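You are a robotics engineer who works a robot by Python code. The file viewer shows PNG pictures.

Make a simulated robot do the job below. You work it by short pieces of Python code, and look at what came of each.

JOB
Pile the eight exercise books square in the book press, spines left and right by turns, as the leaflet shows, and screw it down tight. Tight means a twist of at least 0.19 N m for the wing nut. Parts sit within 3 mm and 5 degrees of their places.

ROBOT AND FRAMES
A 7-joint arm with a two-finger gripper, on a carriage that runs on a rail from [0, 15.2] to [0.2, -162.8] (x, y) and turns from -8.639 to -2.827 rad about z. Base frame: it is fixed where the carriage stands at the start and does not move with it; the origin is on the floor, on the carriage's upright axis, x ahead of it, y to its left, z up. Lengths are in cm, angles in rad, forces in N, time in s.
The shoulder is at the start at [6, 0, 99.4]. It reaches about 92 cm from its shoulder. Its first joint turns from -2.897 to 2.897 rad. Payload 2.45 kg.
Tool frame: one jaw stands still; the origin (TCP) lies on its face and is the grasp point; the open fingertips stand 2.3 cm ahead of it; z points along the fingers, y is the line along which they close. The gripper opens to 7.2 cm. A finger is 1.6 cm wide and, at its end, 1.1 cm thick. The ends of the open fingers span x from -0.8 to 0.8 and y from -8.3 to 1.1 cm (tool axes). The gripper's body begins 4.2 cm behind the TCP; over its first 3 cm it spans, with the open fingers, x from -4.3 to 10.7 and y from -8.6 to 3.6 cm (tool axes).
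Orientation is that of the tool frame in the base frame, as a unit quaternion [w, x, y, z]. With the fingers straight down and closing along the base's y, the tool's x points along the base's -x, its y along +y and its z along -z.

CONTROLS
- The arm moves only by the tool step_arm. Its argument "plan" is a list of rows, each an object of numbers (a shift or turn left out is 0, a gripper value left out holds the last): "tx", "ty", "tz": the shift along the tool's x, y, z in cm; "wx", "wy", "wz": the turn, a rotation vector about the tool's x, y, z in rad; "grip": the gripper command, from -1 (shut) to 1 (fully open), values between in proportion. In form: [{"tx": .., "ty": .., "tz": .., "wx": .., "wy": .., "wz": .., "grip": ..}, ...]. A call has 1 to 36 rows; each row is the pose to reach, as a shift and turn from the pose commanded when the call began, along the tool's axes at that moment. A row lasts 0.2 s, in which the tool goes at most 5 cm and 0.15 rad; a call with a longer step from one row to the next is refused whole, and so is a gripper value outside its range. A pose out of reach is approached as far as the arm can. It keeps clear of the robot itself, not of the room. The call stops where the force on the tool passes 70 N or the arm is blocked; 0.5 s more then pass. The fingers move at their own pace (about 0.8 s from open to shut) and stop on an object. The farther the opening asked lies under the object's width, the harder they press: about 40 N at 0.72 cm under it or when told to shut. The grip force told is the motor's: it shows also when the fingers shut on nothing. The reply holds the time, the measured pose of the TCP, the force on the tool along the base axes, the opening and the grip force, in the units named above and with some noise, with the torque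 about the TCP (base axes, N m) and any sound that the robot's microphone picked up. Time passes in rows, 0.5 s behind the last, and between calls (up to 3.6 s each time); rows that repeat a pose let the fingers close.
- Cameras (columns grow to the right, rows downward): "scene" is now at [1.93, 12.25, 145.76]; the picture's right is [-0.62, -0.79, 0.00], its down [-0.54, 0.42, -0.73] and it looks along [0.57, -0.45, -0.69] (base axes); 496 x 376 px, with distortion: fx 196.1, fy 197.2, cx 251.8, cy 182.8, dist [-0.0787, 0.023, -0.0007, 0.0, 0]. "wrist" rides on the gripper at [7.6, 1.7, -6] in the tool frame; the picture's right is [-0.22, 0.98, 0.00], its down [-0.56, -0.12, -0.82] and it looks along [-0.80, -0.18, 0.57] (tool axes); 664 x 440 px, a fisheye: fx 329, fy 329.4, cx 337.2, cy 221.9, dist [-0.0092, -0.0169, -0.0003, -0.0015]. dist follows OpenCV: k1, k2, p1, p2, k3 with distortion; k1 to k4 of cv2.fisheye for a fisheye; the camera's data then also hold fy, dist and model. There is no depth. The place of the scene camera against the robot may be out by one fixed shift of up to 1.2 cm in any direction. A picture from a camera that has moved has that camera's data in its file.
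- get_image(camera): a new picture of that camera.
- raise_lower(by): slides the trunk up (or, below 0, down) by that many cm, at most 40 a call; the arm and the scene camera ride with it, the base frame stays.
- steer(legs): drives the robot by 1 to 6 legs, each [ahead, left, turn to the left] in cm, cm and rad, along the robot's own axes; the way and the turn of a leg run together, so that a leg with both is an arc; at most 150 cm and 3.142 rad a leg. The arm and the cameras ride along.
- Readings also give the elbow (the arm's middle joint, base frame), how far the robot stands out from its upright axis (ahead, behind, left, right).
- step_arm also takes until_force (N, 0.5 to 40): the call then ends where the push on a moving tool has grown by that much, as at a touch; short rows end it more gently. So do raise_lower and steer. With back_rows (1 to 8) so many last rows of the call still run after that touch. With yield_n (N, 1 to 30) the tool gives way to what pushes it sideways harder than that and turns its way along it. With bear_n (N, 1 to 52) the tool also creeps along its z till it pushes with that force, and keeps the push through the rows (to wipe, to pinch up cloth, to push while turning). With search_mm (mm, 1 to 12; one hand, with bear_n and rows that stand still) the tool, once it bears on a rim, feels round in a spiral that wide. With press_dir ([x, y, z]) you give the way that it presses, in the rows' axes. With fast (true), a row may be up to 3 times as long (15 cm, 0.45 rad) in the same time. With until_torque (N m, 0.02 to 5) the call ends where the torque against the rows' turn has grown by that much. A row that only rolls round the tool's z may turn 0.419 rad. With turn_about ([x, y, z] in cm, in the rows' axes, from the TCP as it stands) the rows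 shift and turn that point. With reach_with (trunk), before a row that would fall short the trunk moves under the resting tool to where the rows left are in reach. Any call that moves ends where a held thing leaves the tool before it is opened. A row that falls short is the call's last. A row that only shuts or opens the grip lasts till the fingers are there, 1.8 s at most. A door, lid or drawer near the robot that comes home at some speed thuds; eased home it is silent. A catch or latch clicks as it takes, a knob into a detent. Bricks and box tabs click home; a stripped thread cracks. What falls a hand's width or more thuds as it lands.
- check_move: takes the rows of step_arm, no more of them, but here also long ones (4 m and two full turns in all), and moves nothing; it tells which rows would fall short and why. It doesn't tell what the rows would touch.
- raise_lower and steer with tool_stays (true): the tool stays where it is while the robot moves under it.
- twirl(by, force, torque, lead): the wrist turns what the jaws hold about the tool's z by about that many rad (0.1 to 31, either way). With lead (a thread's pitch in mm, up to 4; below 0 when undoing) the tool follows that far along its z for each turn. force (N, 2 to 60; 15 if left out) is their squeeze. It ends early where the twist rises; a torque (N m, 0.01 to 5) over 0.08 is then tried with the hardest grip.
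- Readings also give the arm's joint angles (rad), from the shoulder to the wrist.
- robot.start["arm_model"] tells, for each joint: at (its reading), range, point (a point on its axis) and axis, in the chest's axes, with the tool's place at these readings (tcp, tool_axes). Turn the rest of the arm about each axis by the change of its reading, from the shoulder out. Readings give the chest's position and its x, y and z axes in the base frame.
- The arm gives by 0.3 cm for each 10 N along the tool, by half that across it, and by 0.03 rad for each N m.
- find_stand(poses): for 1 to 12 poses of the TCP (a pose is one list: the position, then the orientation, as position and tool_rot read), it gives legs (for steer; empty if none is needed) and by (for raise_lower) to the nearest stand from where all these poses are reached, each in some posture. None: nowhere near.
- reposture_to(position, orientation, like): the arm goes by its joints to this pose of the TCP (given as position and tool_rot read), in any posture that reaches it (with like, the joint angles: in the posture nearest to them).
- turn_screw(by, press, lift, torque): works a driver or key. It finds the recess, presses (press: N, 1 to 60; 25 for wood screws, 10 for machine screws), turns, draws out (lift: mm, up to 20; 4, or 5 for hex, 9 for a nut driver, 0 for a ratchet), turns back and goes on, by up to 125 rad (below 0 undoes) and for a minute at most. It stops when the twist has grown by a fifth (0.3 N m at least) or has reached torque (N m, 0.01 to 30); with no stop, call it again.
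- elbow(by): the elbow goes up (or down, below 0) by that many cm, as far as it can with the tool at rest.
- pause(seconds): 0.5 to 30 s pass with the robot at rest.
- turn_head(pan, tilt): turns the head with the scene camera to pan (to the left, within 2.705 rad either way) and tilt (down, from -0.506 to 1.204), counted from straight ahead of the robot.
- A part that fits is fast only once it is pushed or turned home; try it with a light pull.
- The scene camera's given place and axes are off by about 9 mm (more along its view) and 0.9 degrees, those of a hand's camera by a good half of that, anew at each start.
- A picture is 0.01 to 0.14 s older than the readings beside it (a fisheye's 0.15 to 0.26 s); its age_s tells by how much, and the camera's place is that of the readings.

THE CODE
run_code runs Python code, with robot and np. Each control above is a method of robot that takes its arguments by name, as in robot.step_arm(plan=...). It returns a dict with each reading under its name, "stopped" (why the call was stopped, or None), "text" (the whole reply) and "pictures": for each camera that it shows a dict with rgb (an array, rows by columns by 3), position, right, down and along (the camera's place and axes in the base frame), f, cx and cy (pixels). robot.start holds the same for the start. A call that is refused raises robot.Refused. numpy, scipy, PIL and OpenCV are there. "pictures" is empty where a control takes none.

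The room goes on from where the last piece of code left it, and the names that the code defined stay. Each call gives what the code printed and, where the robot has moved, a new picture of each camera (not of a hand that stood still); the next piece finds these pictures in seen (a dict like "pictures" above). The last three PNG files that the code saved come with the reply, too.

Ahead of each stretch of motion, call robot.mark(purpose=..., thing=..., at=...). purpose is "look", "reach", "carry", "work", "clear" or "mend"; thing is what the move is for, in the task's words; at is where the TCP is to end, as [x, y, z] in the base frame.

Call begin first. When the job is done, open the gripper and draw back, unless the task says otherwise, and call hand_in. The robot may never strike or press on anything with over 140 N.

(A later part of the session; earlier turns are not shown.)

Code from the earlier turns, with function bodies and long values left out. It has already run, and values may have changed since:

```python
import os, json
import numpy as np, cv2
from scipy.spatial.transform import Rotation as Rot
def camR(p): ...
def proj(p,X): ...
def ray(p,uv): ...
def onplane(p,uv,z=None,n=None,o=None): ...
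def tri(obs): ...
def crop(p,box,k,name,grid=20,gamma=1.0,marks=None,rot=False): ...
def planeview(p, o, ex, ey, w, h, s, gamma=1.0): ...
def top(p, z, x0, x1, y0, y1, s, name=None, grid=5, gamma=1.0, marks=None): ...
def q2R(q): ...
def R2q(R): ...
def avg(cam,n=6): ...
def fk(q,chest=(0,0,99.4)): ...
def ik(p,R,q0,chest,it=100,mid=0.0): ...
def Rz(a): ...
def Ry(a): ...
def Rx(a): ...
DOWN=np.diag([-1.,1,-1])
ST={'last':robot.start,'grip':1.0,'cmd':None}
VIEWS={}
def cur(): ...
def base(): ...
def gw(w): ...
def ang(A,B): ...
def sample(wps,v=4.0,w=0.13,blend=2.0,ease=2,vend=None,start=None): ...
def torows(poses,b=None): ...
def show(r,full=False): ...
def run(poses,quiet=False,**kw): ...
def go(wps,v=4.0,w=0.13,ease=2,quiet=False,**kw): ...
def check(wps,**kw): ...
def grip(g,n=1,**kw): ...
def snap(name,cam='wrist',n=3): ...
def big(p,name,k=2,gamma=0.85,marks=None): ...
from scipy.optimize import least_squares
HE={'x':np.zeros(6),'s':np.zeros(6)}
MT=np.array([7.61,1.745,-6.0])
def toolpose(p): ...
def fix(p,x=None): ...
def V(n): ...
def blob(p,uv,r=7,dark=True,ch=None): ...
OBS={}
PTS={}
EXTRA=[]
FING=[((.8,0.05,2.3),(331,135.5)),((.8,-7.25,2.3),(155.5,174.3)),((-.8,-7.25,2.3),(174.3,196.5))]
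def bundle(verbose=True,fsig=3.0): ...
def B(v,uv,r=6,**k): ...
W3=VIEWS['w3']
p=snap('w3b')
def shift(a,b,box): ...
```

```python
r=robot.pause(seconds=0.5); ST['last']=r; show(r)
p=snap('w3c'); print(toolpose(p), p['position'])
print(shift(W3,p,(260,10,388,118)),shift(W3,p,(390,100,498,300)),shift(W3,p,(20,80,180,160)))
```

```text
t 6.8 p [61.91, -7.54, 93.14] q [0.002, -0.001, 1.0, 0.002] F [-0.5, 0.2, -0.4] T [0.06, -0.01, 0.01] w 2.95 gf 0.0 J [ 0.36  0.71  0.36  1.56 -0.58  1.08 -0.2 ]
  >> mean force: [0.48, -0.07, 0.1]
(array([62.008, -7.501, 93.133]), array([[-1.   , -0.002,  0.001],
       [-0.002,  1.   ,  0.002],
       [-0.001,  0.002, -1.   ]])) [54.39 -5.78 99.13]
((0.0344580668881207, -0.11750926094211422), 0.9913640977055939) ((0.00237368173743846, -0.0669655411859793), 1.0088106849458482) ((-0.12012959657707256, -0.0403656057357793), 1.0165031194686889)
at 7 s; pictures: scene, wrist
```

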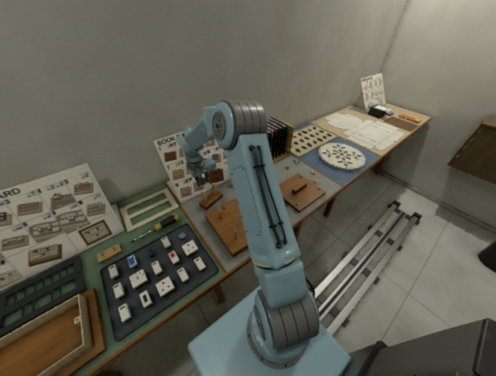

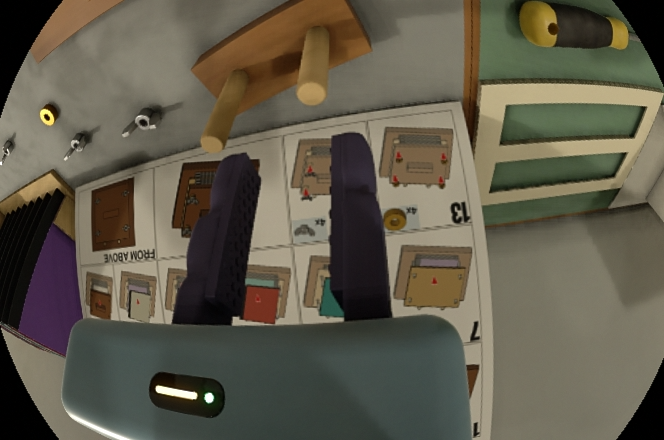

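```python
lib5=r'''
from scipy.sparse import lil_matrix
DV={}
def fix2(p,x,d=None):
    q=fix(p,x)
    if d is not None:
        Rn=camR(q)@Rot.from_rotvec(d[3:]).as_matrix().T
        q['right'],q['down'],q['along']=Rn; q['position']=q['position']+d[:3]
    return q
def V(n):
    p=VIEWS[n]; return fix2(p,HE['x'] if p['model']=='fisheye' else HE['s'],DV.get(n))
KNOWN=[]  # (view, tool point, uv, sigma)
def bundle(verbose=True,fsig=3.0,ps=0.06,rs=0.002,only=None):
    names=[n for n in OBS if len(OBS[n])>=2]
    X0=[PTS[n] if n in PTS else tri([(V(v),uv) for v,uv in OBS[n].items()])[0] for n in names]
    vs=sorted({v for n in names for v in OBS[n]}); nv=len(vs); o=12+6*nv
    idx={v:[i for i,n in enumerate(names) if v in OBS[n]] for v in vs}
    uvs={v:np.array([OBS[names[i]][v] for i in idx[v]]) for v in vs}
    p0=VIEWS['w0']; t0,R0=toolpose(p0); FP=t0+np.array([f[0] for f in FING])@R0.T; FU=np.array([f[1] for f in FING])
    cache={}
    def res(z,split=False):
        X=z[o:].reshape(-1,3); out=[]; per={}; dv=z[12:o].reshape(-1,6)
        for j,v in enumerate(vs):
            p=VIEWS[v]; x=z[:6] if p['model']=='fisheye' else z[6:12]
            key=(x.tobytes(),dv[j].tobytes(),X[idx[v]].tobytes())
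            if cache.get(v,(None,))[0]!=key: cache[v]=(key,proj(fix2(p,x,dv[j]),X[idx[v]])-uvs[v])
            e=cache[v][1]; per[v]=e; out.append(e.ravel()/(0.4 if p['model']=='fisheye' else 0.6))
        e=proj(fix(p0,z[:6]),FP)-FU; per['fing']=e
        out.append(e.ravel()/fsig)
        out+= [z[:3]/0.3,z[3:6]/0.007,z[6:9]/1.0,z[9:12]/0.012,dv[:,:3].ravel()/ps,dv[:,3:].ravel()/rs]
        D=dict(zip(names,X))
        for f in EXTRA:
            try: out.append(np.atleast_1d(f(D)))
            except KeyError: pass
        return per if split else np.concatenate(out)
    z0=np.r_[HE['x'],HE['s'],np.ravel([DV.get(v,np.zeros(6)) for v in vs]),np.ravel(X0)]
    s=least_squares(res,z0,loss='soft_l1',f_scale=2,x_scale='jac',max_nfev=25,ftol=1e-5)
    z=s.x; HE['x']=z[:6]; HE['s']=z[6:12]
    for j,v in enumerate(vs): DV[v]=z[12+6*j:18+6*j]
    C=np.linalg.pinv(s.jac.T@s.jac); sd=np.sqrt(np.diag(C))
    per=res(z,True)
    for i,n in enumerate(names): PTS[n]=z[o+3*i:o+3+3*i]
    print('HE',z[:3],np.degrees(z[3:6]),'sd',sd[:3],np.degrees(sd[3:6])); print('scene',z[6:9],np.degrees(z[9:12])); print('fing',per['fing'].round(1).tolist())
    for v in vs: print('  ',v,DV[v][:3].round(2),(DV[v][3:]*1000).round(1),'rms',np.sqrt((per[v]**2).mean()).round(2),len(per[v]))
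    if verbose:
        for i,n in enumerate(names):
            if only is None or any(n.startswith(k) for k in only):
                print('%-11s'%n,PTS[n].round(2),sd[o+3*i:o+3+3*i].round(2),{v:per[v][idx[v].index(i)].round(1).tolist() for v in OBS[n] if np.abs(per[v][idx[v].index(i)]).max()>0.6})
def add(v,**k):
    for n,uv in k.items(): OBS.setdefault(n,{})[v]=tuple(uv)
_sample=sample
def sample(wps,**k):
    # the grip is told in one step, at the start of its leg
    gs=[ST['grip']]
    for x in wps: gs.append(x[2] if len(x)>2 and x[2] is not None else gs[-1])
    out=_sample(wps,**k); res=[]; j=0
    lv=[gs[0]]
    for g in gs[1:]:
        if g!=lv[-1]: lv.append(g)
    for p,R,g in out:
        while j+1<len(lv):
            f=(g-lv[j])/(lv[j+1]-lv[j])
            if f>0.08 and not (j>0 and not reached): j+=1; reached=False
            else: break
        if j>0 and (abs(g-lv[j])<0.1*abs(lv[j]-lv[j-1])): reached=True
        res.append((p,R,lv[j]))
    res[-1]=(res[-1][0],res[-1][1],lv[-1])
    return res
'''
open('lib5.py','w').write(lib5); exec(lib5)
add('w3',pegL=(311.3,94),pegR=(211.5,144.5),blk_FR=(190.5,70.3),n1=(143,122.5),w1=(46.8,117),rack_FL=(51,171.8),leaf_BL=(460.3,101),pl_BL=(37.5,63.7),n3=(6,151.5),blk_BL=(372.3,51),n2=(75.8,145))
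add('w2',blk_BL=(432,65),n2=(199.5,112.2)); add('w1',blk_BL=(503.5,176))
bundle()
```

```text
HE [-0.035 -0.054  0.046] [ 0.189 -0.4    0.16 ] sd [0.131 0.104 0.146] [0.174 0.119 0.145]
scene [-0.468  0.024  2.708] [-0.385 -0.24   1.054]
fing [[-0.1, -0.6], [-0.8, -0.3], [0.8, 1.4]]
   s0 [-0.    0.    0.01] [-0.4  0.1  0.2] rms 0.91 6
   w0 [0.   0.04 0.  ] [ 1.6 -1.9 -0.3] rms 0.23 30
   w1 [-0.03 -0.06  0.01] [-1.1  1.2  0.1] rms 0.22 34
   w2 [ 0.04  0.03 -0.04] [ 0.6 -0.8  0.5] rms 0.22 24
   w3 [-0.01 -0.01  0.02] [-0.9  1.1  0.3] rms 9.61 11
holeL       [ 53.07 -12.6   80.76] [0.17 0.14 0.17] {}
holeR       [ 52.77 -20.97  80.75] [0.16 0.12 0.17] {}
pl_hFL      [ 35.67 -40.44  79.24] [0.16 0.13 0.17] {'s0': [0.9, -1.1]}
pl_hBL      [ 47.28 -40.5   79.25] [0.17 0.13 0.17] {'s0': [1.2, -1.8]}
pl_hBR      [ 47.22 -57.13  79.25] [0.2  0.16 0.17] {'s0': [-0.2, 1.4]}
pl_hFR      [ 35.6  -57.07  79.25] [0.18 0.16 0.17] {}
pl_BR       [ 50.53 -58.69  79.24] [0.21 0.17 0.17] {}
pl_BL       [ 50.54 -38.98  79.22] [0.17 0.13 0.17] {'w3': [-44.2, 8.9]}
pl_FR       [ 32.22 -58.51  79.25] [0.18 0.16 0.17] {}
pl_FL       [ 32.36 -38.93  79.24] [0.15 0.13 0.17] {}
base_BR     [ 54.47 -29.38  80.75] [0.17 0.13 0.17] {}
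pegL        [62.1  -8.57 86.65] [0.16 0.12 0.19] {}
pegR        [ 63.63 -14.4   86.7 ] [0.16 0.12 0.17] {}
pegLb       [61.91 -8.55 80.11] [0.18 0.13 0.21] {'w1': [-0.7, 0.0]}
pegRb       [ 63.55 -14.39  80.04] [0.18 0.13 0.21] {}
blk_FL      [58.94 -6.9  80.01] [0.17 0.13 0.21] {}
blk_FR      [ 61.89 -17.42  79.91] [0.16 0.13 0.18] {'w0': [0.7, 0.4]}
blk_BR      [ 66.75 -16.13  79.77] [0.2  0.13 0.22] {}
blk_FLb     [58.95 -6.94 77.95] [0.18 0.13 0.24] {}
stud_FL     [37.51 -7.83 80.76] [0.15 0.15 0.17] {}
stud_FR     [ 36.9  -24.37  80.75] [0.15 0.13 0.17] {}
stud_BL     [49.15 -8.26 80.76] [0.16 0.14 0.17] {}
stud_BR     [ 48.5  -24.83  80.76] [0.16 0.13 0.17] {}
top_FL      [37.44 -7.92 89.37] [0.17 0.17 0.21] {}
top_FR      [ 36.88 -24.35  89.17] [0.16 0.12 0.19] {}
top_BR      [ 48.45 -24.87  89.07] [0.15 0.12 0.16] {}
w1          [ 59.79 -35.89  78.49] [0.17 0.13 0.18] {}
w2          [ 58.48 -58.31  78.48] [0.22 0.17 0.18] {}
w3          [ 46.19 -66.41  78.48] [0.21 0.18 0.18] {}
w4          [ 41.27 -61.88  78.49] [0.19 0.17 0.18] {}
n1          [ 65.11 -24.74  78.88] [0.17 0.14 0.19] {}
n3          [ 59.5  -48.05  78.86] [0.19 0.17 0.2 ] {'w3': [0.0, -0.7]}
leaf_BL     [69.76  0.75 78.35] [0.24 0.15 0.26] {'w2': [-0.3, -0.6]}
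rack_FL     [ 66.09 -43.07  78.42] [0.2  0.16 0.2 ] {}
blk_BL      [63.9  -5.52 79.7 ] [0.18 0.13 0.23] {}
n2          [ 64.21 -34.17  79.07] [0.19 0.18 0.22] {}
at 7 s; pictures: none, as the robot has not moved
```

```python
OBS['pl_BL'].pop('w3'); add('w3',base_BR=(37.5,63.7))
bundle(only=['peg','hole','base'])
def tp(n):
    p=VIEWS[n]; t,R=toolpose(p); d=DV.get(n,np.zeros(6)); D=Rot.from_rotvec(d[3:]).as_matrix()
    R=D@R; return p['position']+d[:3]-R@MT, R
def anchor(n): ST['cmd']=tp(n); return ST['cmd']
print(anchor('w3'))
pg=PTS['pegL']
r=go([((pg[0],pg[1]+0.80,90.0),DOWN),((pg[0],pg[1]+0.78,86.2),DOWN,None,2.0)],v=2.5)
p=snap('w4'); crop(p,(220,60,420,260),5,'a.png',grid=10,gamma=0.7,rot=True,marks=proj(V('w4'),[PTS['pegL'],PTS['pegR']]))
```

```text
HE [-0.032 -0.054  0.05 ] [ 0.223 -0.398  0.128] sd [0.131 0.103 0.146] [0.173 0.117 0.141]
scene [-0.48   0.033  2.754] [-0.367 -0.243  1.066]
fing [[-0.1, -0.6], [-0.8, -0.3], [0.8, 1.4]]
   s0 [-0.    0.    0.01] [-0.4  0.1  0.2] rms 0.92 6
   w0 [ 0.01  0.05 -0.  ] [ 1.  -1.2 -0. ] rms 0.23 30
   w1 [-0.04 -0.07  0.02] [-1.4  1.9  0.3] rms 0.2 34
   w2 [ 0.03  0.03 -0.02] [ 0.4 -0.3  0.5] rms 0.19 24
   w3 [-0.01 -0.01 -0.  ] [ 0.2 -0.5 -0.3] rms 0.17 11
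holeL       [ 53.09 -12.6   80.73] [0.17 0.13 0.17] {}
holeR       [ 52.78 -20.98  80.73] [0.15 0.12 0.17] {}
base_BR     [ 54.45 -29.38  80.73] [0.16 0.13 0.17] {}
pegL        [62.13 -8.57 86.62] [0.16 0.12 0.18] {}
pegR        [ 63.65 -14.4   86.67] [0.16 0.12 0.17] {}
pegLb       [61.94 -8.54 80.08] [0.18 0.13 0.21] {'w1': [-0.7, -0.0]}
pegRb       [ 63.58 -14.4   80.01] [0.18 0.13 0.21] {}
(array([62.041, -7.496, 93.103]), array([[-1.   , -0.002,  0.001],
       [-0.002,  1.   ,  0.002],
       [-0.001,  0.002, -1.   ]]))
t 8.3 p [62.04, -7.78, 86.19] q [0.001, -0.001, 1.0, 0.002] F [-0.1, 0.1, 1.3] T [0.02, 0.0, 0.0] w 2.95 gf 0.0 J [ 0.36  0.82  0.35  1.6  -0.6   0.92 -0.11]
  >> joints allow a turn about the tool's z of: [5.236, -3.142]
at 8 s; pictures: scene, wrist, a.png
```

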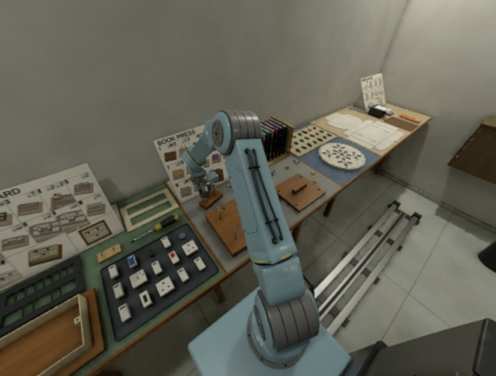

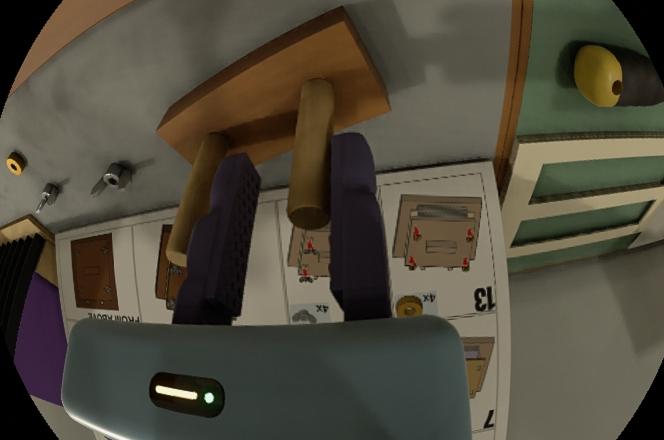

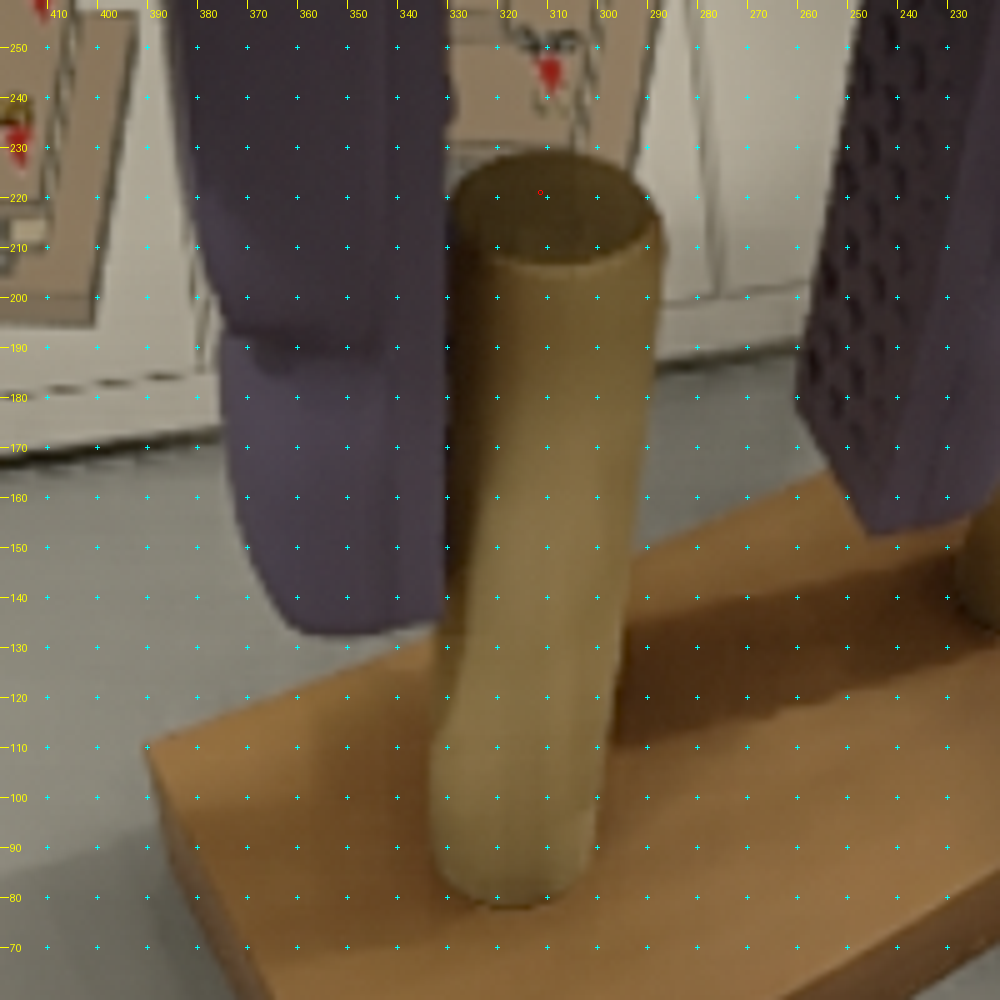

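```python
add('w4',pegL=(308.5,218),blk_BL=(390.7,110.7))
r=grip(-1)
p=snap('w5')
robot.mark(purpose='carry',thing='left stop peg',at=[53.1,-11.9,86.8])
b=base()[0]
r=go([(b+[0,0,4.0],DOWN)],v=1.0)
p=snap('w6'); crop(p,(220,10,420,260),5,'a.png',grid=10,gamma=0.7,rot=True)
```

```text
t 9.1 p [62.04, -7.8, 86.19] q [0.001, -0.001, 1.0, 0.001] F [-0.4, -1.0, -0.2] T [-0.01, -0.02, 0.01] w 1.23 gf 39.8 J [ 0.36  0.82  0.35  1.6  -0.6   0.92 -0.11]
  >> mean force: [0.17, -0.06, 0.39]
  >> joints allow a turn about the tool's z of: [5.236, -3.142]
t 10.6 p [62.07, -7.78, 90.31] q [0.001, -0.001, 1.0, 0.002] F [0.1, -0.3, 0.0] T [-0.01, 0.01, -0.01] w 1.23 gf 40.0 J [ 0.37  0.76  0.36  1.57 -0.59  1.02 -0.16]
  >> joints allow a turn about the tool's z of: [5.236, -3.142]
at 11 s; pictures: scene, wrist, a.png
```

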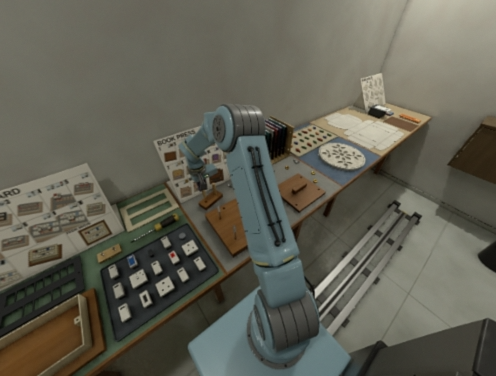

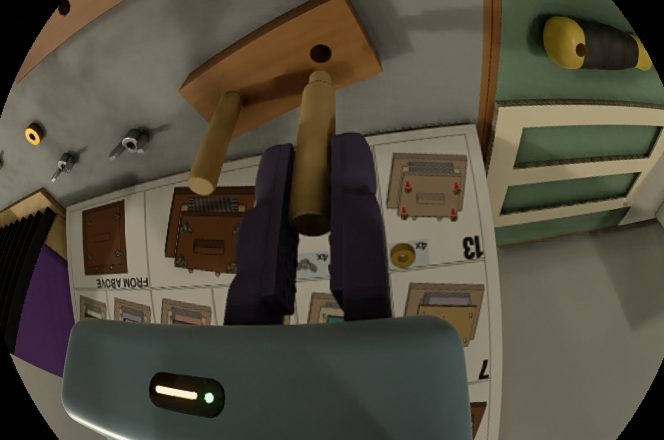

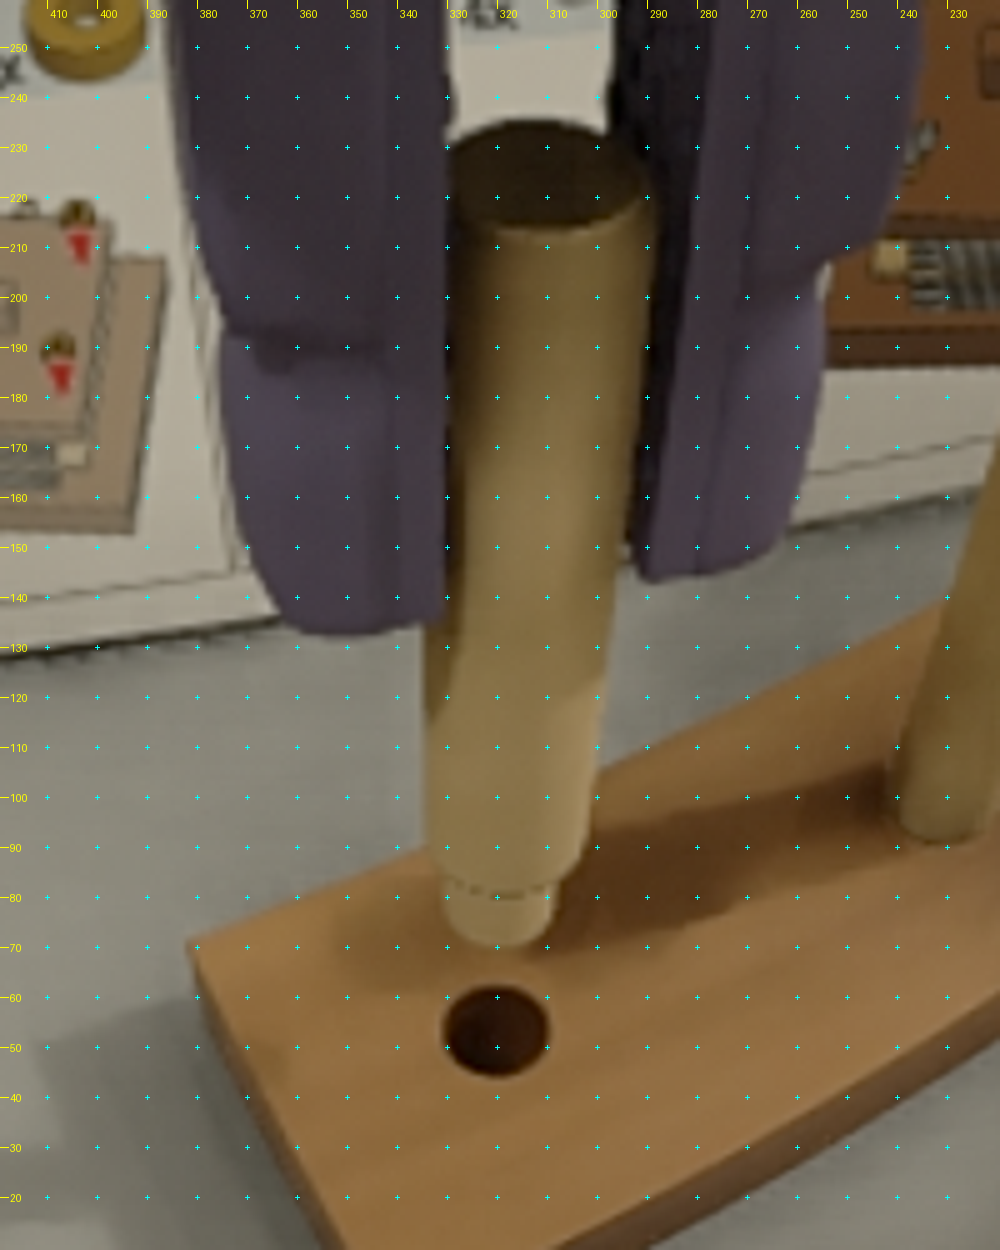

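```python
W4,W5,W6=VIEWS['w4'],VIEWS['w5'],VIEWS['w6']
print(shift(W4,W5,(390,100,498,300)),shift(W5,W6,(295,195,335,245)),shift(W4,W5,(295,195,335,245)))
add('w6',hh_L=B('w6',(320.3,53.3),14))
print(OBS['hh_L'], onplane(V('w6'),OBS['hh_L']['w6'],79.9), toolpose(W5)[0],toolpose(W6)[0], W5['tcp'],W6['tcp'])
h=PTS['holeL']
r=go([((57,-10.5,90.5),DOWN),((h[0]-0.05,h[1]+0.72,89.6),DOWN)],v=3)
p=snap('w7'); crop(p,(240,10,400,170),7,'a.png',grid=10,gamma=0.7,rot=True,marks=proj(V('w7'),[PTS['holeL']]))
```

```text
((0.26255082828146925, 3.117195887977644), 0.8602674173425745) ((0.36112599486068575, -0.36106439605636353), 0.9212889466285705) ((1.3620967217675748, 7.123878670425253), 0.5257969603538514)
{'w6': (np.float64(320.28), np.float64(53.24))} [62.032 -8.664 79.9  ] [61.941 -7.827 86.309] [61.997 -7.86  90.371] [62.04 -7.8  86.19] [62.07 -7.78 90.31]
t 12.2 p [52.81, -11.68, 89.72] q [0.001, -0.001, 1.0, 0.002] F [1.2, -0.1, -0.1] T [0.01, -0.01, 0.01] w 1.23 gf 39.4 J [ 0.51  0.61  0.36  1.9  -0.53  0.8  -0.17]
  >> joints allow a turn about the tool's z of: [5.585, -3.316]
at 12 s; pictures: scene, wrist, a.png
```

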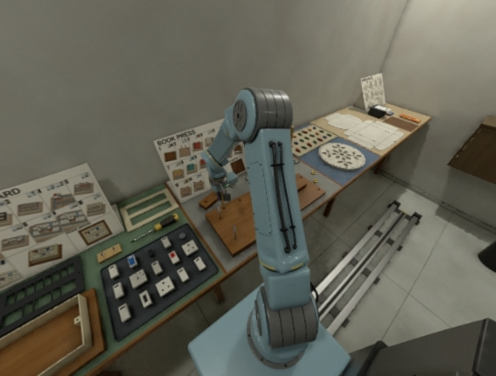

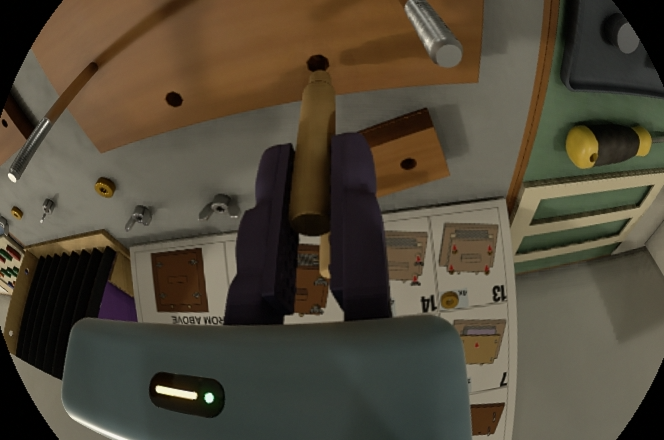

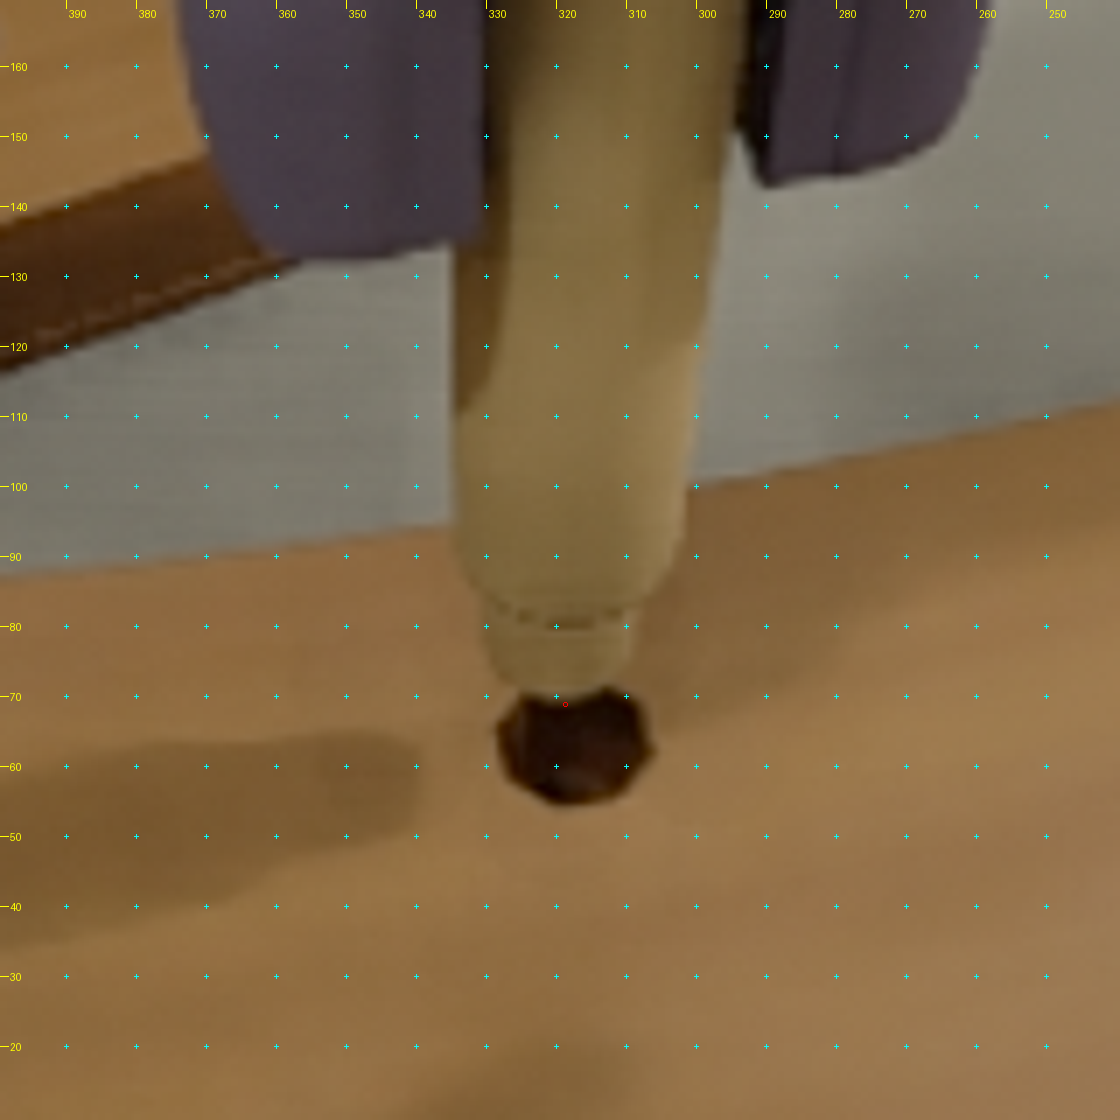

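```python
def still(name,cam='wrist'):
    r=robot.pause(seconds=0.5); ST['last']=r
    return snap(name,cam)
W7=VIEWS['w7']
p=still('w7c'); print(shift(W7,p,(390,10,498,110)), toolpose(p)[0], p['tcp'], toolpose(W7)[0])
crop(p,(280,10,500,150),6,'a.png',grid=10,gamma=0.7,rot=True,marks=proj(V('w7c'),list(PTS.values())))
crop(p,(0,40,260,260),5,'b.png',grid=10,gamma=0.7,rot=True,marks=proj(V('w7c'),list(PTS.values())))
crop(p,(350,90,530,240),6,'c.png',grid=10,gamma=0.7,rot=True,marks=proj(V('w7c'),list(PTS.values())))
```

```text
((0.00036517074774877756, 6.826769451240295), 0.6731755987803141) [ 52.953 -11.742  89.617] [ 52.84 -11.68  89.73] [ 52.923 -11.753  89.618]
at 13 s; pictures: scene, wrist, a.png, b.png, c.png
```

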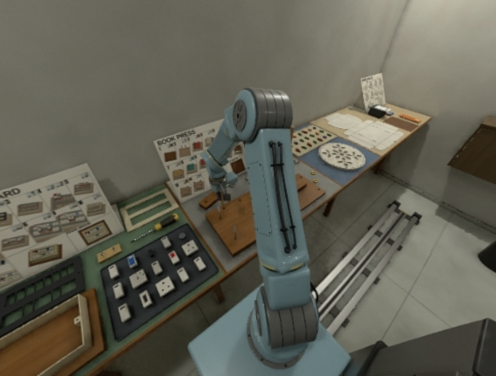

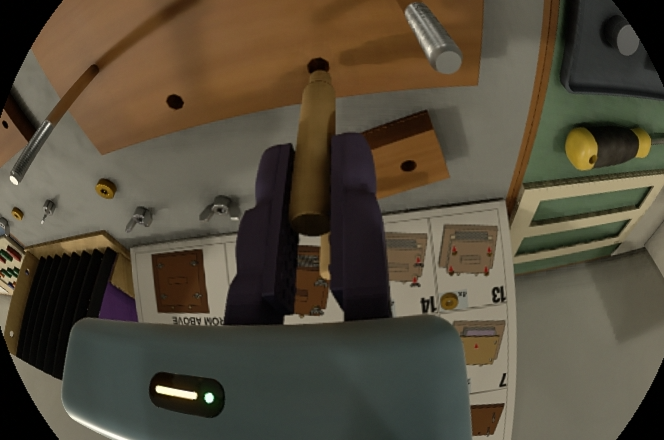

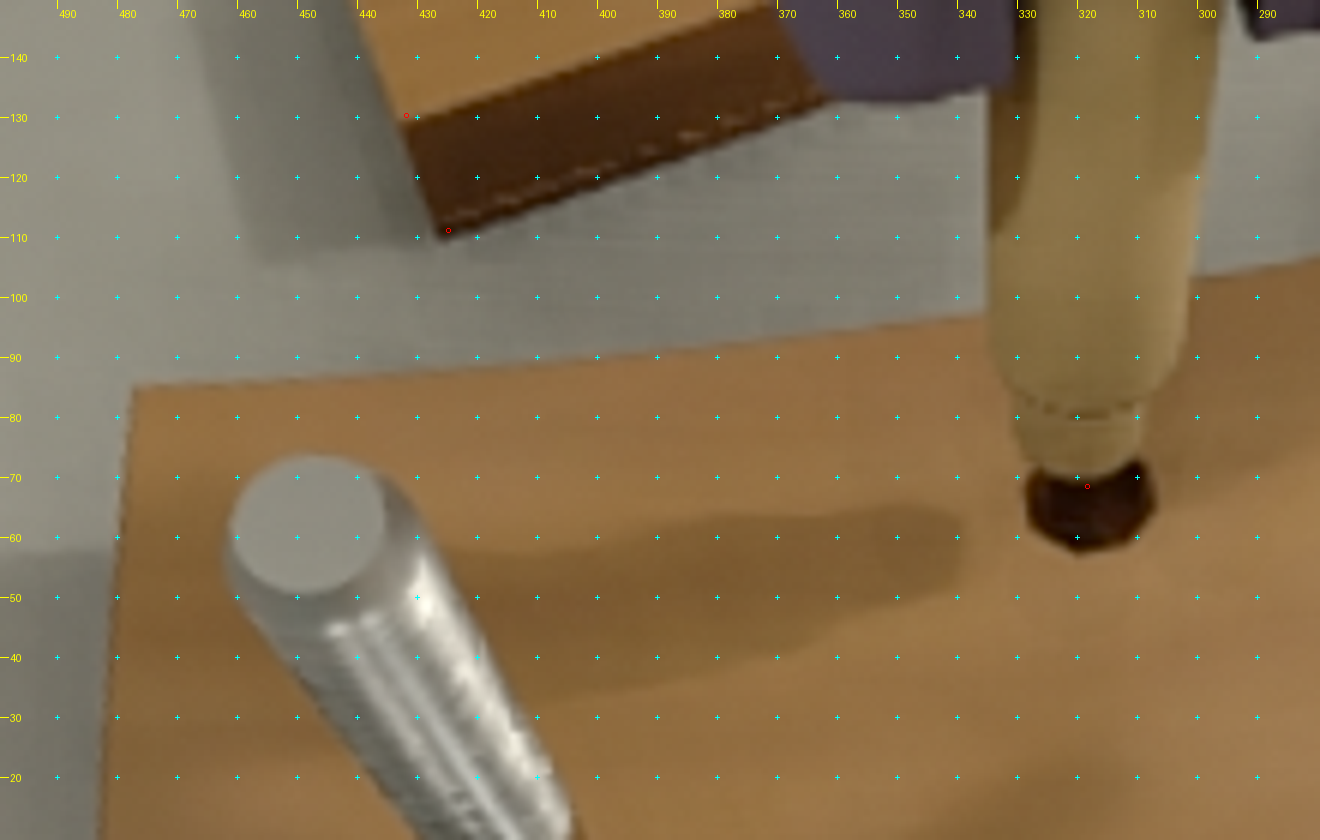

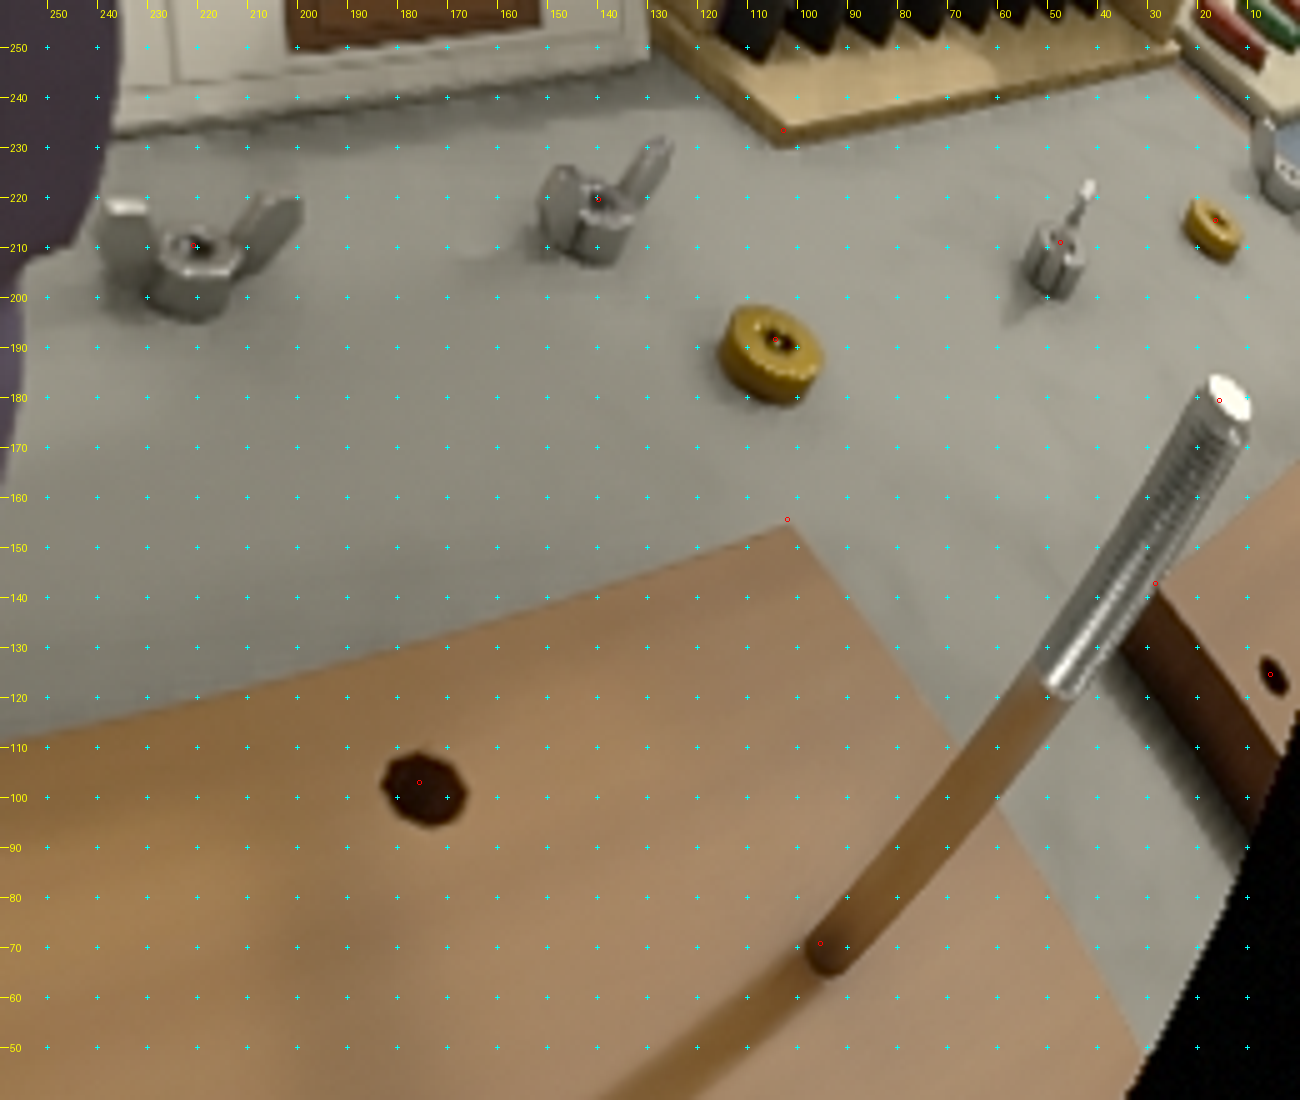

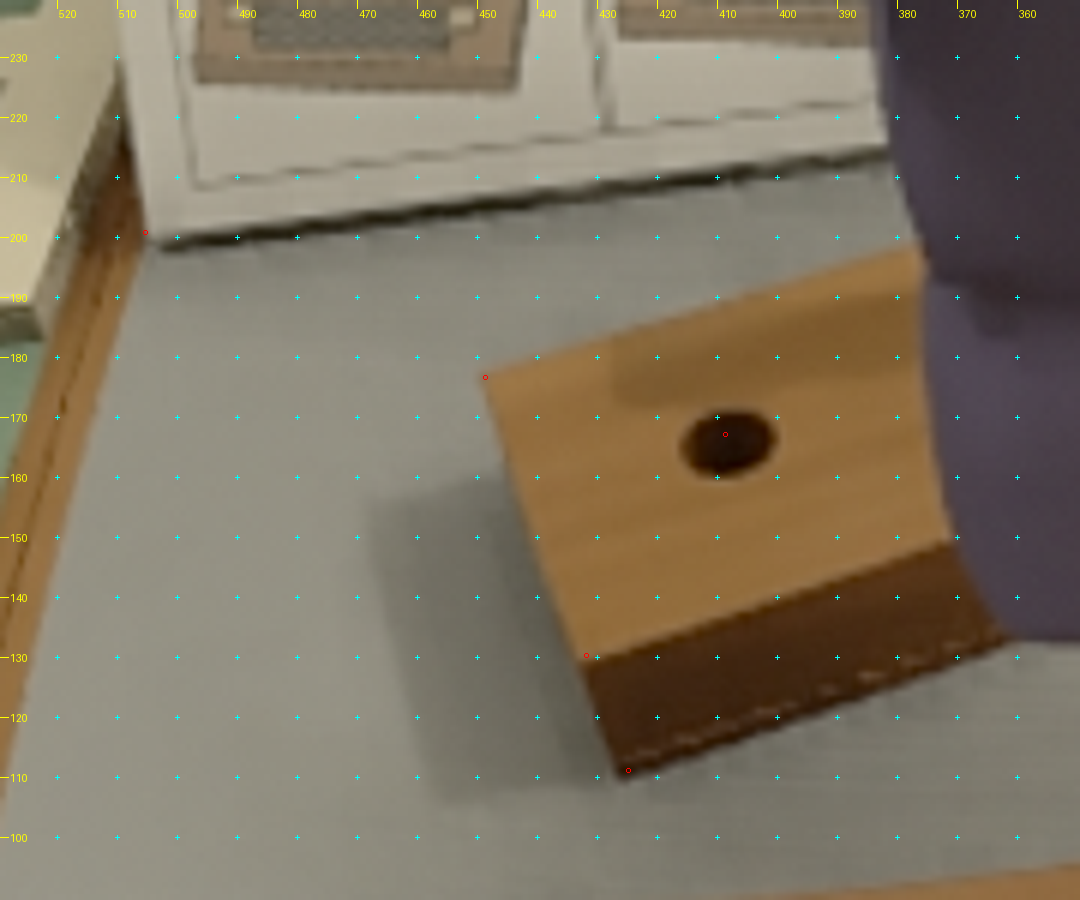

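```python
src=open('lib5.py').read().replace("dv[:,:3].ravel()/ps","(dv[:,:3]/np.array([LOOSE.get(v,ps) for v in vs])[:,None]).ravel()").split('_sample=sample')[0].replace('DV={}','')
LOOSE={'w1':0.3,'w2':0.3,'w4':0.25,'w6':0.25}
exec(src); open('lib5b.py','w').write(src)
add('w7c',holeL=(317.9,66.6),holeR=B('w7c',(174.6,101.7),12),base_BR=(101.5,155),stud_BR=(93.7,69.3),top_BR=(13.6,179.7),pl_hBL=(4.7,124.3),w1=(103.8,191.3),n1=(219.7,210),n2=(139.7,219.7),rack_FL=(102.5,233.3),w2=(16.2,215.2),
    blk_FL=(433,129),blk_FLb=(426,109.3),blk_BL=(449,177),hh_L=B('w7c',(408,165.7),11),leaf_BL=(504.8,200),top_BL=(448.3,62.3),base_BL=(477.3,85.2))
add('w1',top_BL=(527.3,150.5)); add('w0',top_BL=(576,226.3))
add('w6',blk_BL=(382.3,71.3))
OBS['pegL'].pop('w4'); OBS['blk_BL'].pop('w4'); add('w5',pegL=(310,224.5))
bundle()
crop(W5,(130,0,430,280),4.5,'a.png',grid=10,gamma=0.7,rot=True,marks=proj(V('w5'),list(PTS.values())))
```

```text
HE [-0.011 -0.061  0.06 ] [ 0.309 -0.468  0.182] sd [0.131 0.103 0.145] [0.163 0.107 0.135]
scene [-0.482  0.015  2.759] [-0.384 -0.237  1.137]
fing [[-0.1, -0.5], [-0.9, -0.4], [0.7, 1.3]]
   s0 [-0.    0.    0.01] [-0.4  0.1  0.2] rms 0.92 6
   w0 [-0.    0.02  0.  ] [ 0.5 -1.4 -0.2] rms 0.26 31
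   w1 [-0.09 -0.15  0.1 ] [-0.3  2.3  0.9] rms 0.23 35
   w2 [0.   0.05 0.04] [0.1 0.5 0.5] rms 0.23 24
   w3 [-0.03 -0.03  0.02] [-0.5 -0.3 -0.5] rms 0.19 11
   w5 [-0.01  0.03 -0.03] [0.2 0.3 0.2] rms 0.04 1
   w6 [ 0.04  0.04 -0.1 ] [ 0.1 -0.  -0.1] rms 0.09 2
   w7c [ 0.05 -0.03 -0.  ] [ 0.  -1.7 -0.1] rms 0.18 17
holeL       [ 53.03 -12.61  80.81] [0.14 0.11 0.16] {}
holeR       [ 52.74 -20.98  80.8 ] [0.14 0.12 0.16] {}
pl_hFL      [ 35.64 -40.47  79.36] [0.15 0.13 0.16] {'s0': [0.9, -1.2]}
pl_hBL      [ 47.27 -40.5   79.36] [0.16 0.13 0.16] {'s0': [1.2, -1.9]}
pl_hBR      [ 47.22 -57.12  79.37] [0.18 0.15 0.16] {'s0': [-0.3, 1.4]}
pl_hFR      [ 35.59 -57.07  79.37] [0.17 0.15 0.16] {}
pl_BR       [ 50.53 -58.67  79.36] [0.19 0.15 0.16] {}
pl_BL       [ 50.54 -39.02  79.36] [0.16 0.13 0.16] {}
pl_FR       [ 32.22 -58.5   79.37] [0.17 0.15 0.16] {}
pl_FL       [ 32.33 -38.96  79.36] [0.15 0.13 0.16] {}
base_BR     [ 54.46 -29.36  80.8 ] [0.15 0.12 0.16] {}
pegL        [62.04 -8.56 86.76] [0.16 0.11 0.16] {}
pegR        [ 63.6  -14.38  86.77] [0.15 0.12 0.16] {}
pegLb       [61.9  -8.53 80.16] [0.18 0.12 0.2 ] {'w1': [-0.8, -0.1]}
pegRb       [ 63.54 -14.37  80.1 ] [0.18 0.12 0.19] {}
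blk_FL      [58.93 -6.85 80.03] [0.17 0.12 0.19] {}
blk_FR      [ 61.9  -17.41  79.96] [0.15 0.12 0.17] {'w0': [0.7, 0.4]}
blk_BR      [ 66.75 -16.1   79.83] [0.19 0.12 0.2 ] {}
blk_FLb     [58.95 -6.87 77.93] [0.18 0.12 0.22] {}
stud_FL     [37.45 -7.86 80.8 ] [0.15 0.14 0.16] {}
stud_FR     [ 36.87 -24.41  80.8 ] [0.14 0.12 0.16] {}
stud_BL     [49.12 -8.26 80.8 ] [0.16 0.13 0.16] {}
stud_BR     [ 48.45 -24.86  80.81] [0.14 0.12 0.16] {}
top_FL      [37.41 -7.9  89.36] [0.18 0.17 0.21] {}
top_FR      [ 36.83 -24.4   89.23] [0.16 0.12 0.18] {}
top_BR      [ 48.42 -24.88  89.15] [0.14 0.12 0.15] {'w0': [0.3, 0.6]}
w1          [ 59.81 -35.88  78.55] [0.16 0.13 0.17] {}
w2          [ 58.54 -58.33  78.54] [0.2  0.16 0.17] {}
w3          [ 46.24 -66.44  78.54] [0.2  0.17 0.17] {}
w4          [ 41.32 -61.91  78.55] [0.18 0.16 0.17] {}
n1          [ 65.12 -24.75  78.92] [0.16 0.13 0.17] {}
n3          [ 59.56 -48.12  78.86] [0.18 0.16 0.19] {}
leaf_BL     [69.8   0.76 78.36] [0.21 0.13 0.21] {'w2': [-0.7, -0.4]}
rack_FL     [ 66.15 -43.09  78.44] [0.18 0.15 0.18] {}
blk_BL      [63.83 -5.53 79.87] [0.17 0.11 0.18] {'w2': [0.1, 0.6]}
n2          [ 64.25 -34.16  79.11] [0.17 0.16 0.19] {}
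hh_L        [61.98 -8.58 80.01] [0.17 0.11 0.19] {}
top_BL      [49.07 -8.36 89.09] [0.16 0.12 0.2 ] {'w1': [0.6, 0.8], 'w0': [-0.5, -0.7]}
at 13 s; pictures: a.png
```

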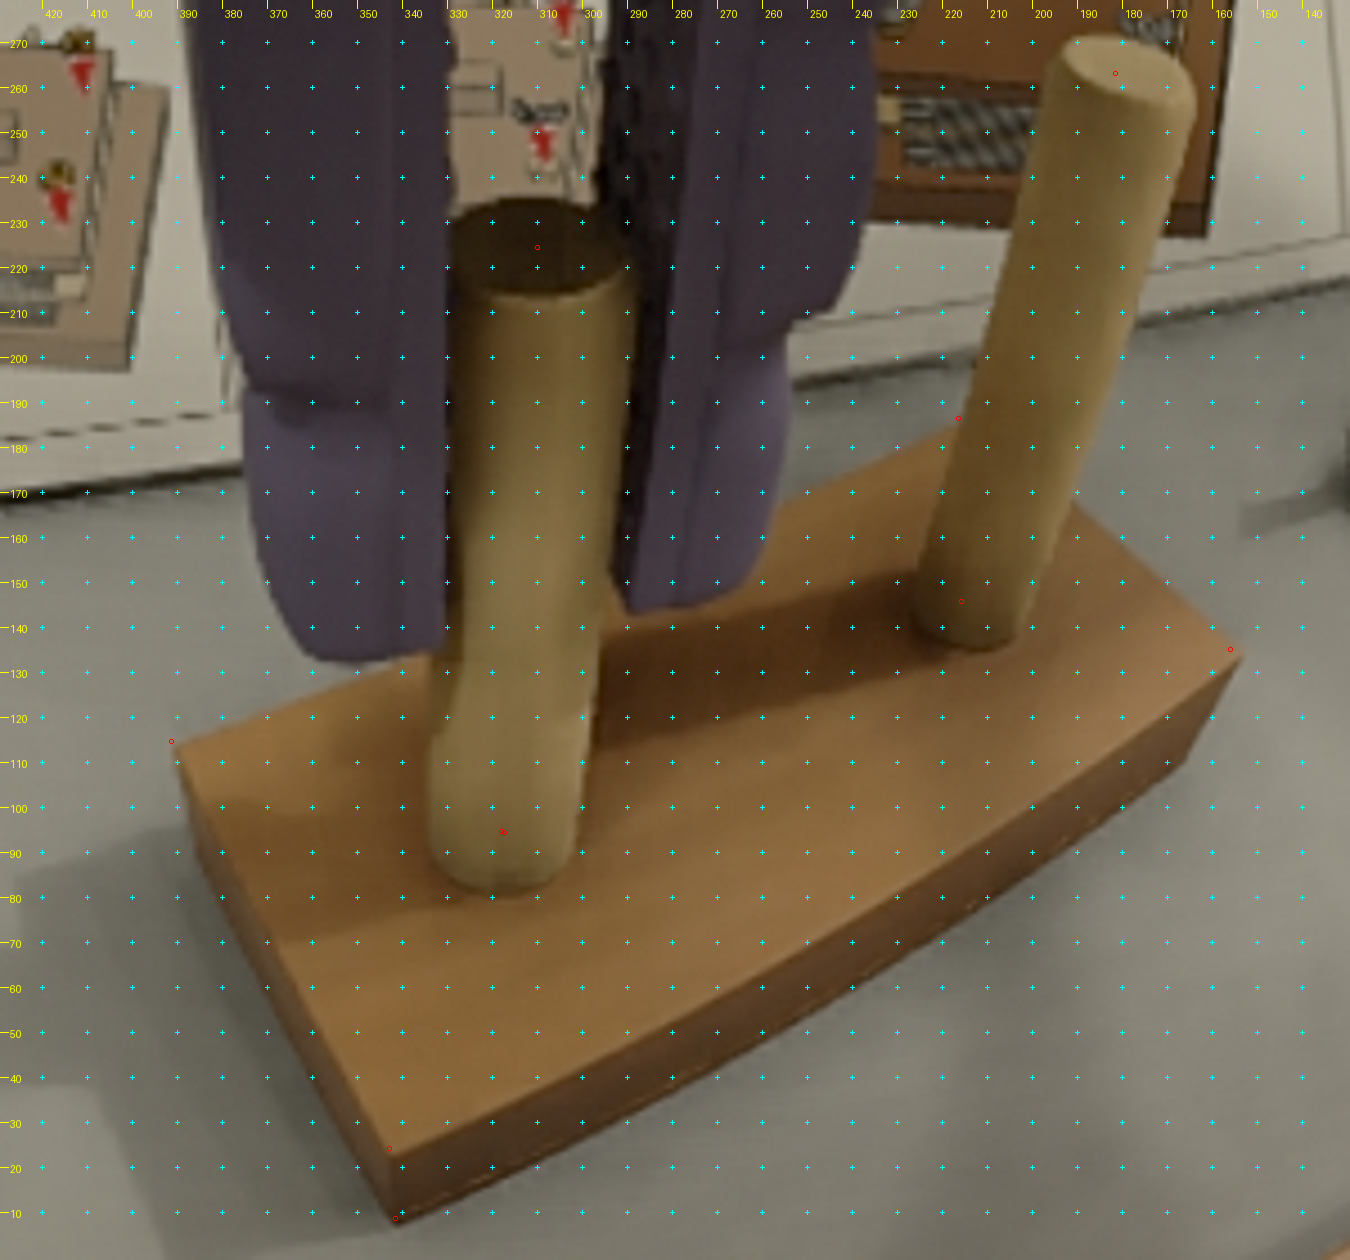

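```python
add('w5',pegR=(179,262.3),blk_FR=(153,133.7),blk_FL=(343,22.5),blk_FLb=(341.3,7),blk_BL=(391,113.5))
bundle(only=['hole','hh','peg'])
t5,R5=tp('w5'); off=R5.T@(PTS['hh_L']-t5); print('hole in tool',off)
t,R=anchor('w7c'); tgt=PTS['holeL']-DOWN@off; print(t,tgt)
robot.mark(purpose='work',thing='left stop peg',at=tgt.tolist())
r=go([(tgt+[0,0,1.8],DOWN),(tgt+[0,0,-0.3],DOWN,None,0.3)],v=0.5,until_force=8)
```

```text
HE [-0.011 -0.069  0.051] [ 0.271 -0.51   0.183] sd [0.131 0.103 0.145] [0.164 0.104 0.133]
scene [-0.48   0.005  2.732] [-0.381 -0.238  1.138]
fing [[-0.1, -0.5], [-0.9, -0.4], [0.7, 1.3]]
   s0 [-0.    0.    0.01] [-0.4  0.1  0.2] rms 0.92 6
   w0 [0.   0.03 0.  ] [ 0.5 -1.6 -0.3] rms 0.26 31
   w1 [-0.1  -0.14  0.11] [-0.3  2.3  0.6] rms 0.23 35
   w2 [-0.02  0.06  0.05] [ 0.1  0.7 -0. ] rms 0.24 24
   w3 [-0.06 -0.01  0.04] [-0.9  0.3 -1.2] rms 0.24 11
   w5 [ 0.05  0.   -0.07] [ 0.8 -0.4  3. ] rms 0.19 6
   w6 [ 0.01  0.04 -0.11] [ 0.1  0.  -0.1] rms 0.09 2
   w7c [ 0.01 -0.01  0.02] [-0.2 -1.6 -0.7] rms 0.18 17
holeL       [ 52.98 -12.6   80.84] [0.14 0.11 0.15] {}
holeR       [ 52.68 -20.96  80.83] [0.14 0.11 0.15] {}
pegL        [61.97 -8.54 86.81] [0.15 0.11 0.16] {'w1': [0.1, 0.6]}
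pegR        [ 63.53 -14.38  86.77] [0.15 0.11 0.16] {}
pegLb       [61.83 -8.51 80.2 ] [0.17 0.12 0.2 ] {'w1': [-0.8, -0.0]}
pegRb       [ 63.48 -14.36  80.13] [0.17 0.12 0.19] {}
hh_L        [61.92 -8.58 80.04] [0.17 0.11 0.19] {}
hole in tool [ 0.095 -0.778  6.197]
[ 52.974 -11.763  89.647] [ 53.073 -11.822  87.036]
t: 15.2
position: [53.03, -12.01, 87.4]
tool_rot: [0.001, 0.002, 1.0, 0.001]
wrist_force: [1.6, 1.4, -2.9]
ft_torque: [0.11, -0.17, 0.01]
gripper_width: 1.23
gripper_force: 39.3
joint angles: [0.494, 0.651, 0.337, 1.911, -0.536, 0.737, -0.126]
elbow: [30.78, -11.84, 129.6]
joints allow a turn about the tool's z of: [5.585, -3.316]
trunk travel left (down, up): [-47.7, 11.3]
robot x, y, heading: [-0.09, 0.08, 0.001]
stands out: [58.4, 22.8, 36.2, 183.8]
chest position: [0.05, -0.02, 99.33]
chest axes: [[1.0, 0.0, -0.0002], [0.0, 1.0, -0.0001], [0.0002, 0.0001, 1.0]]
head pan, tilt: [-0.665, 0.756]
stopped in row 10: the force on the tool changed by as much as was asked; the commanded pose now lies on the row's line, as far along as the tool got
at 15 s; pictures: scene, wrist
```

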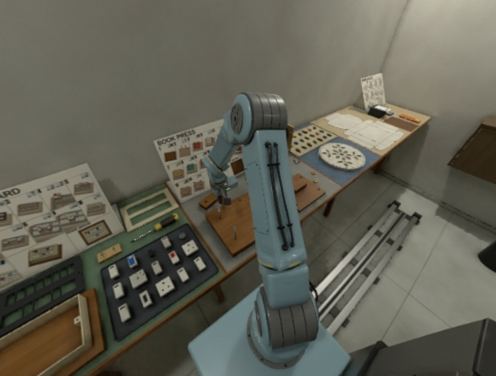

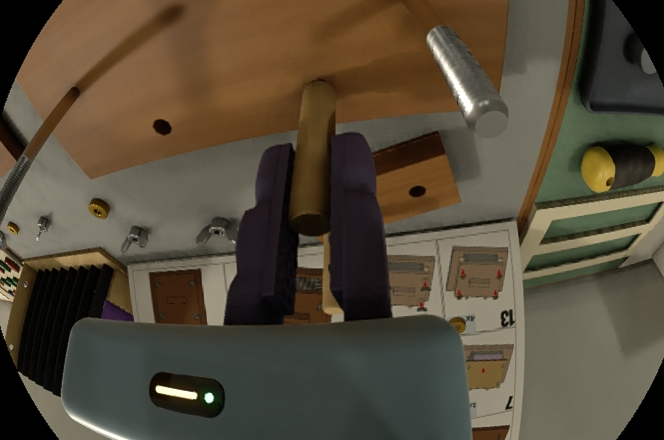

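```python
def raw(plan,**kw):
    r=robot.step_arm(plan=plan,**kw); ST['last']=r; ST['cmd']=None
    for row in plan:
        if 'grip' in row: ST['grip']=row['grip']
    show(r); return r
r=raw([{}]*7,bear_n=28)
p=snap('w8'); crop(p,(240,30,400,250),5,'a.png',grid=10,gamma=0.7,rot=True)
```

```text
t 16.8 p [52.92, -11.78, 86.85] q [0.001, 0.004, 1.0, -0.003] F [-0.3, 2.2, 27.8] T [0.02, 0.09, 0.0] w 1.23 gf 39.7 J [ 0.48  0.66  0.33  1.91 -0.54  0.73 -0.12]
  >> mean force: [0.17, 2.4, 19.77]
  >> joints allow a turn about the tool's z of: [5.585, -3.316]
  >> heard: snap
at 17 s; pictures: scene, wrist, a.png
```

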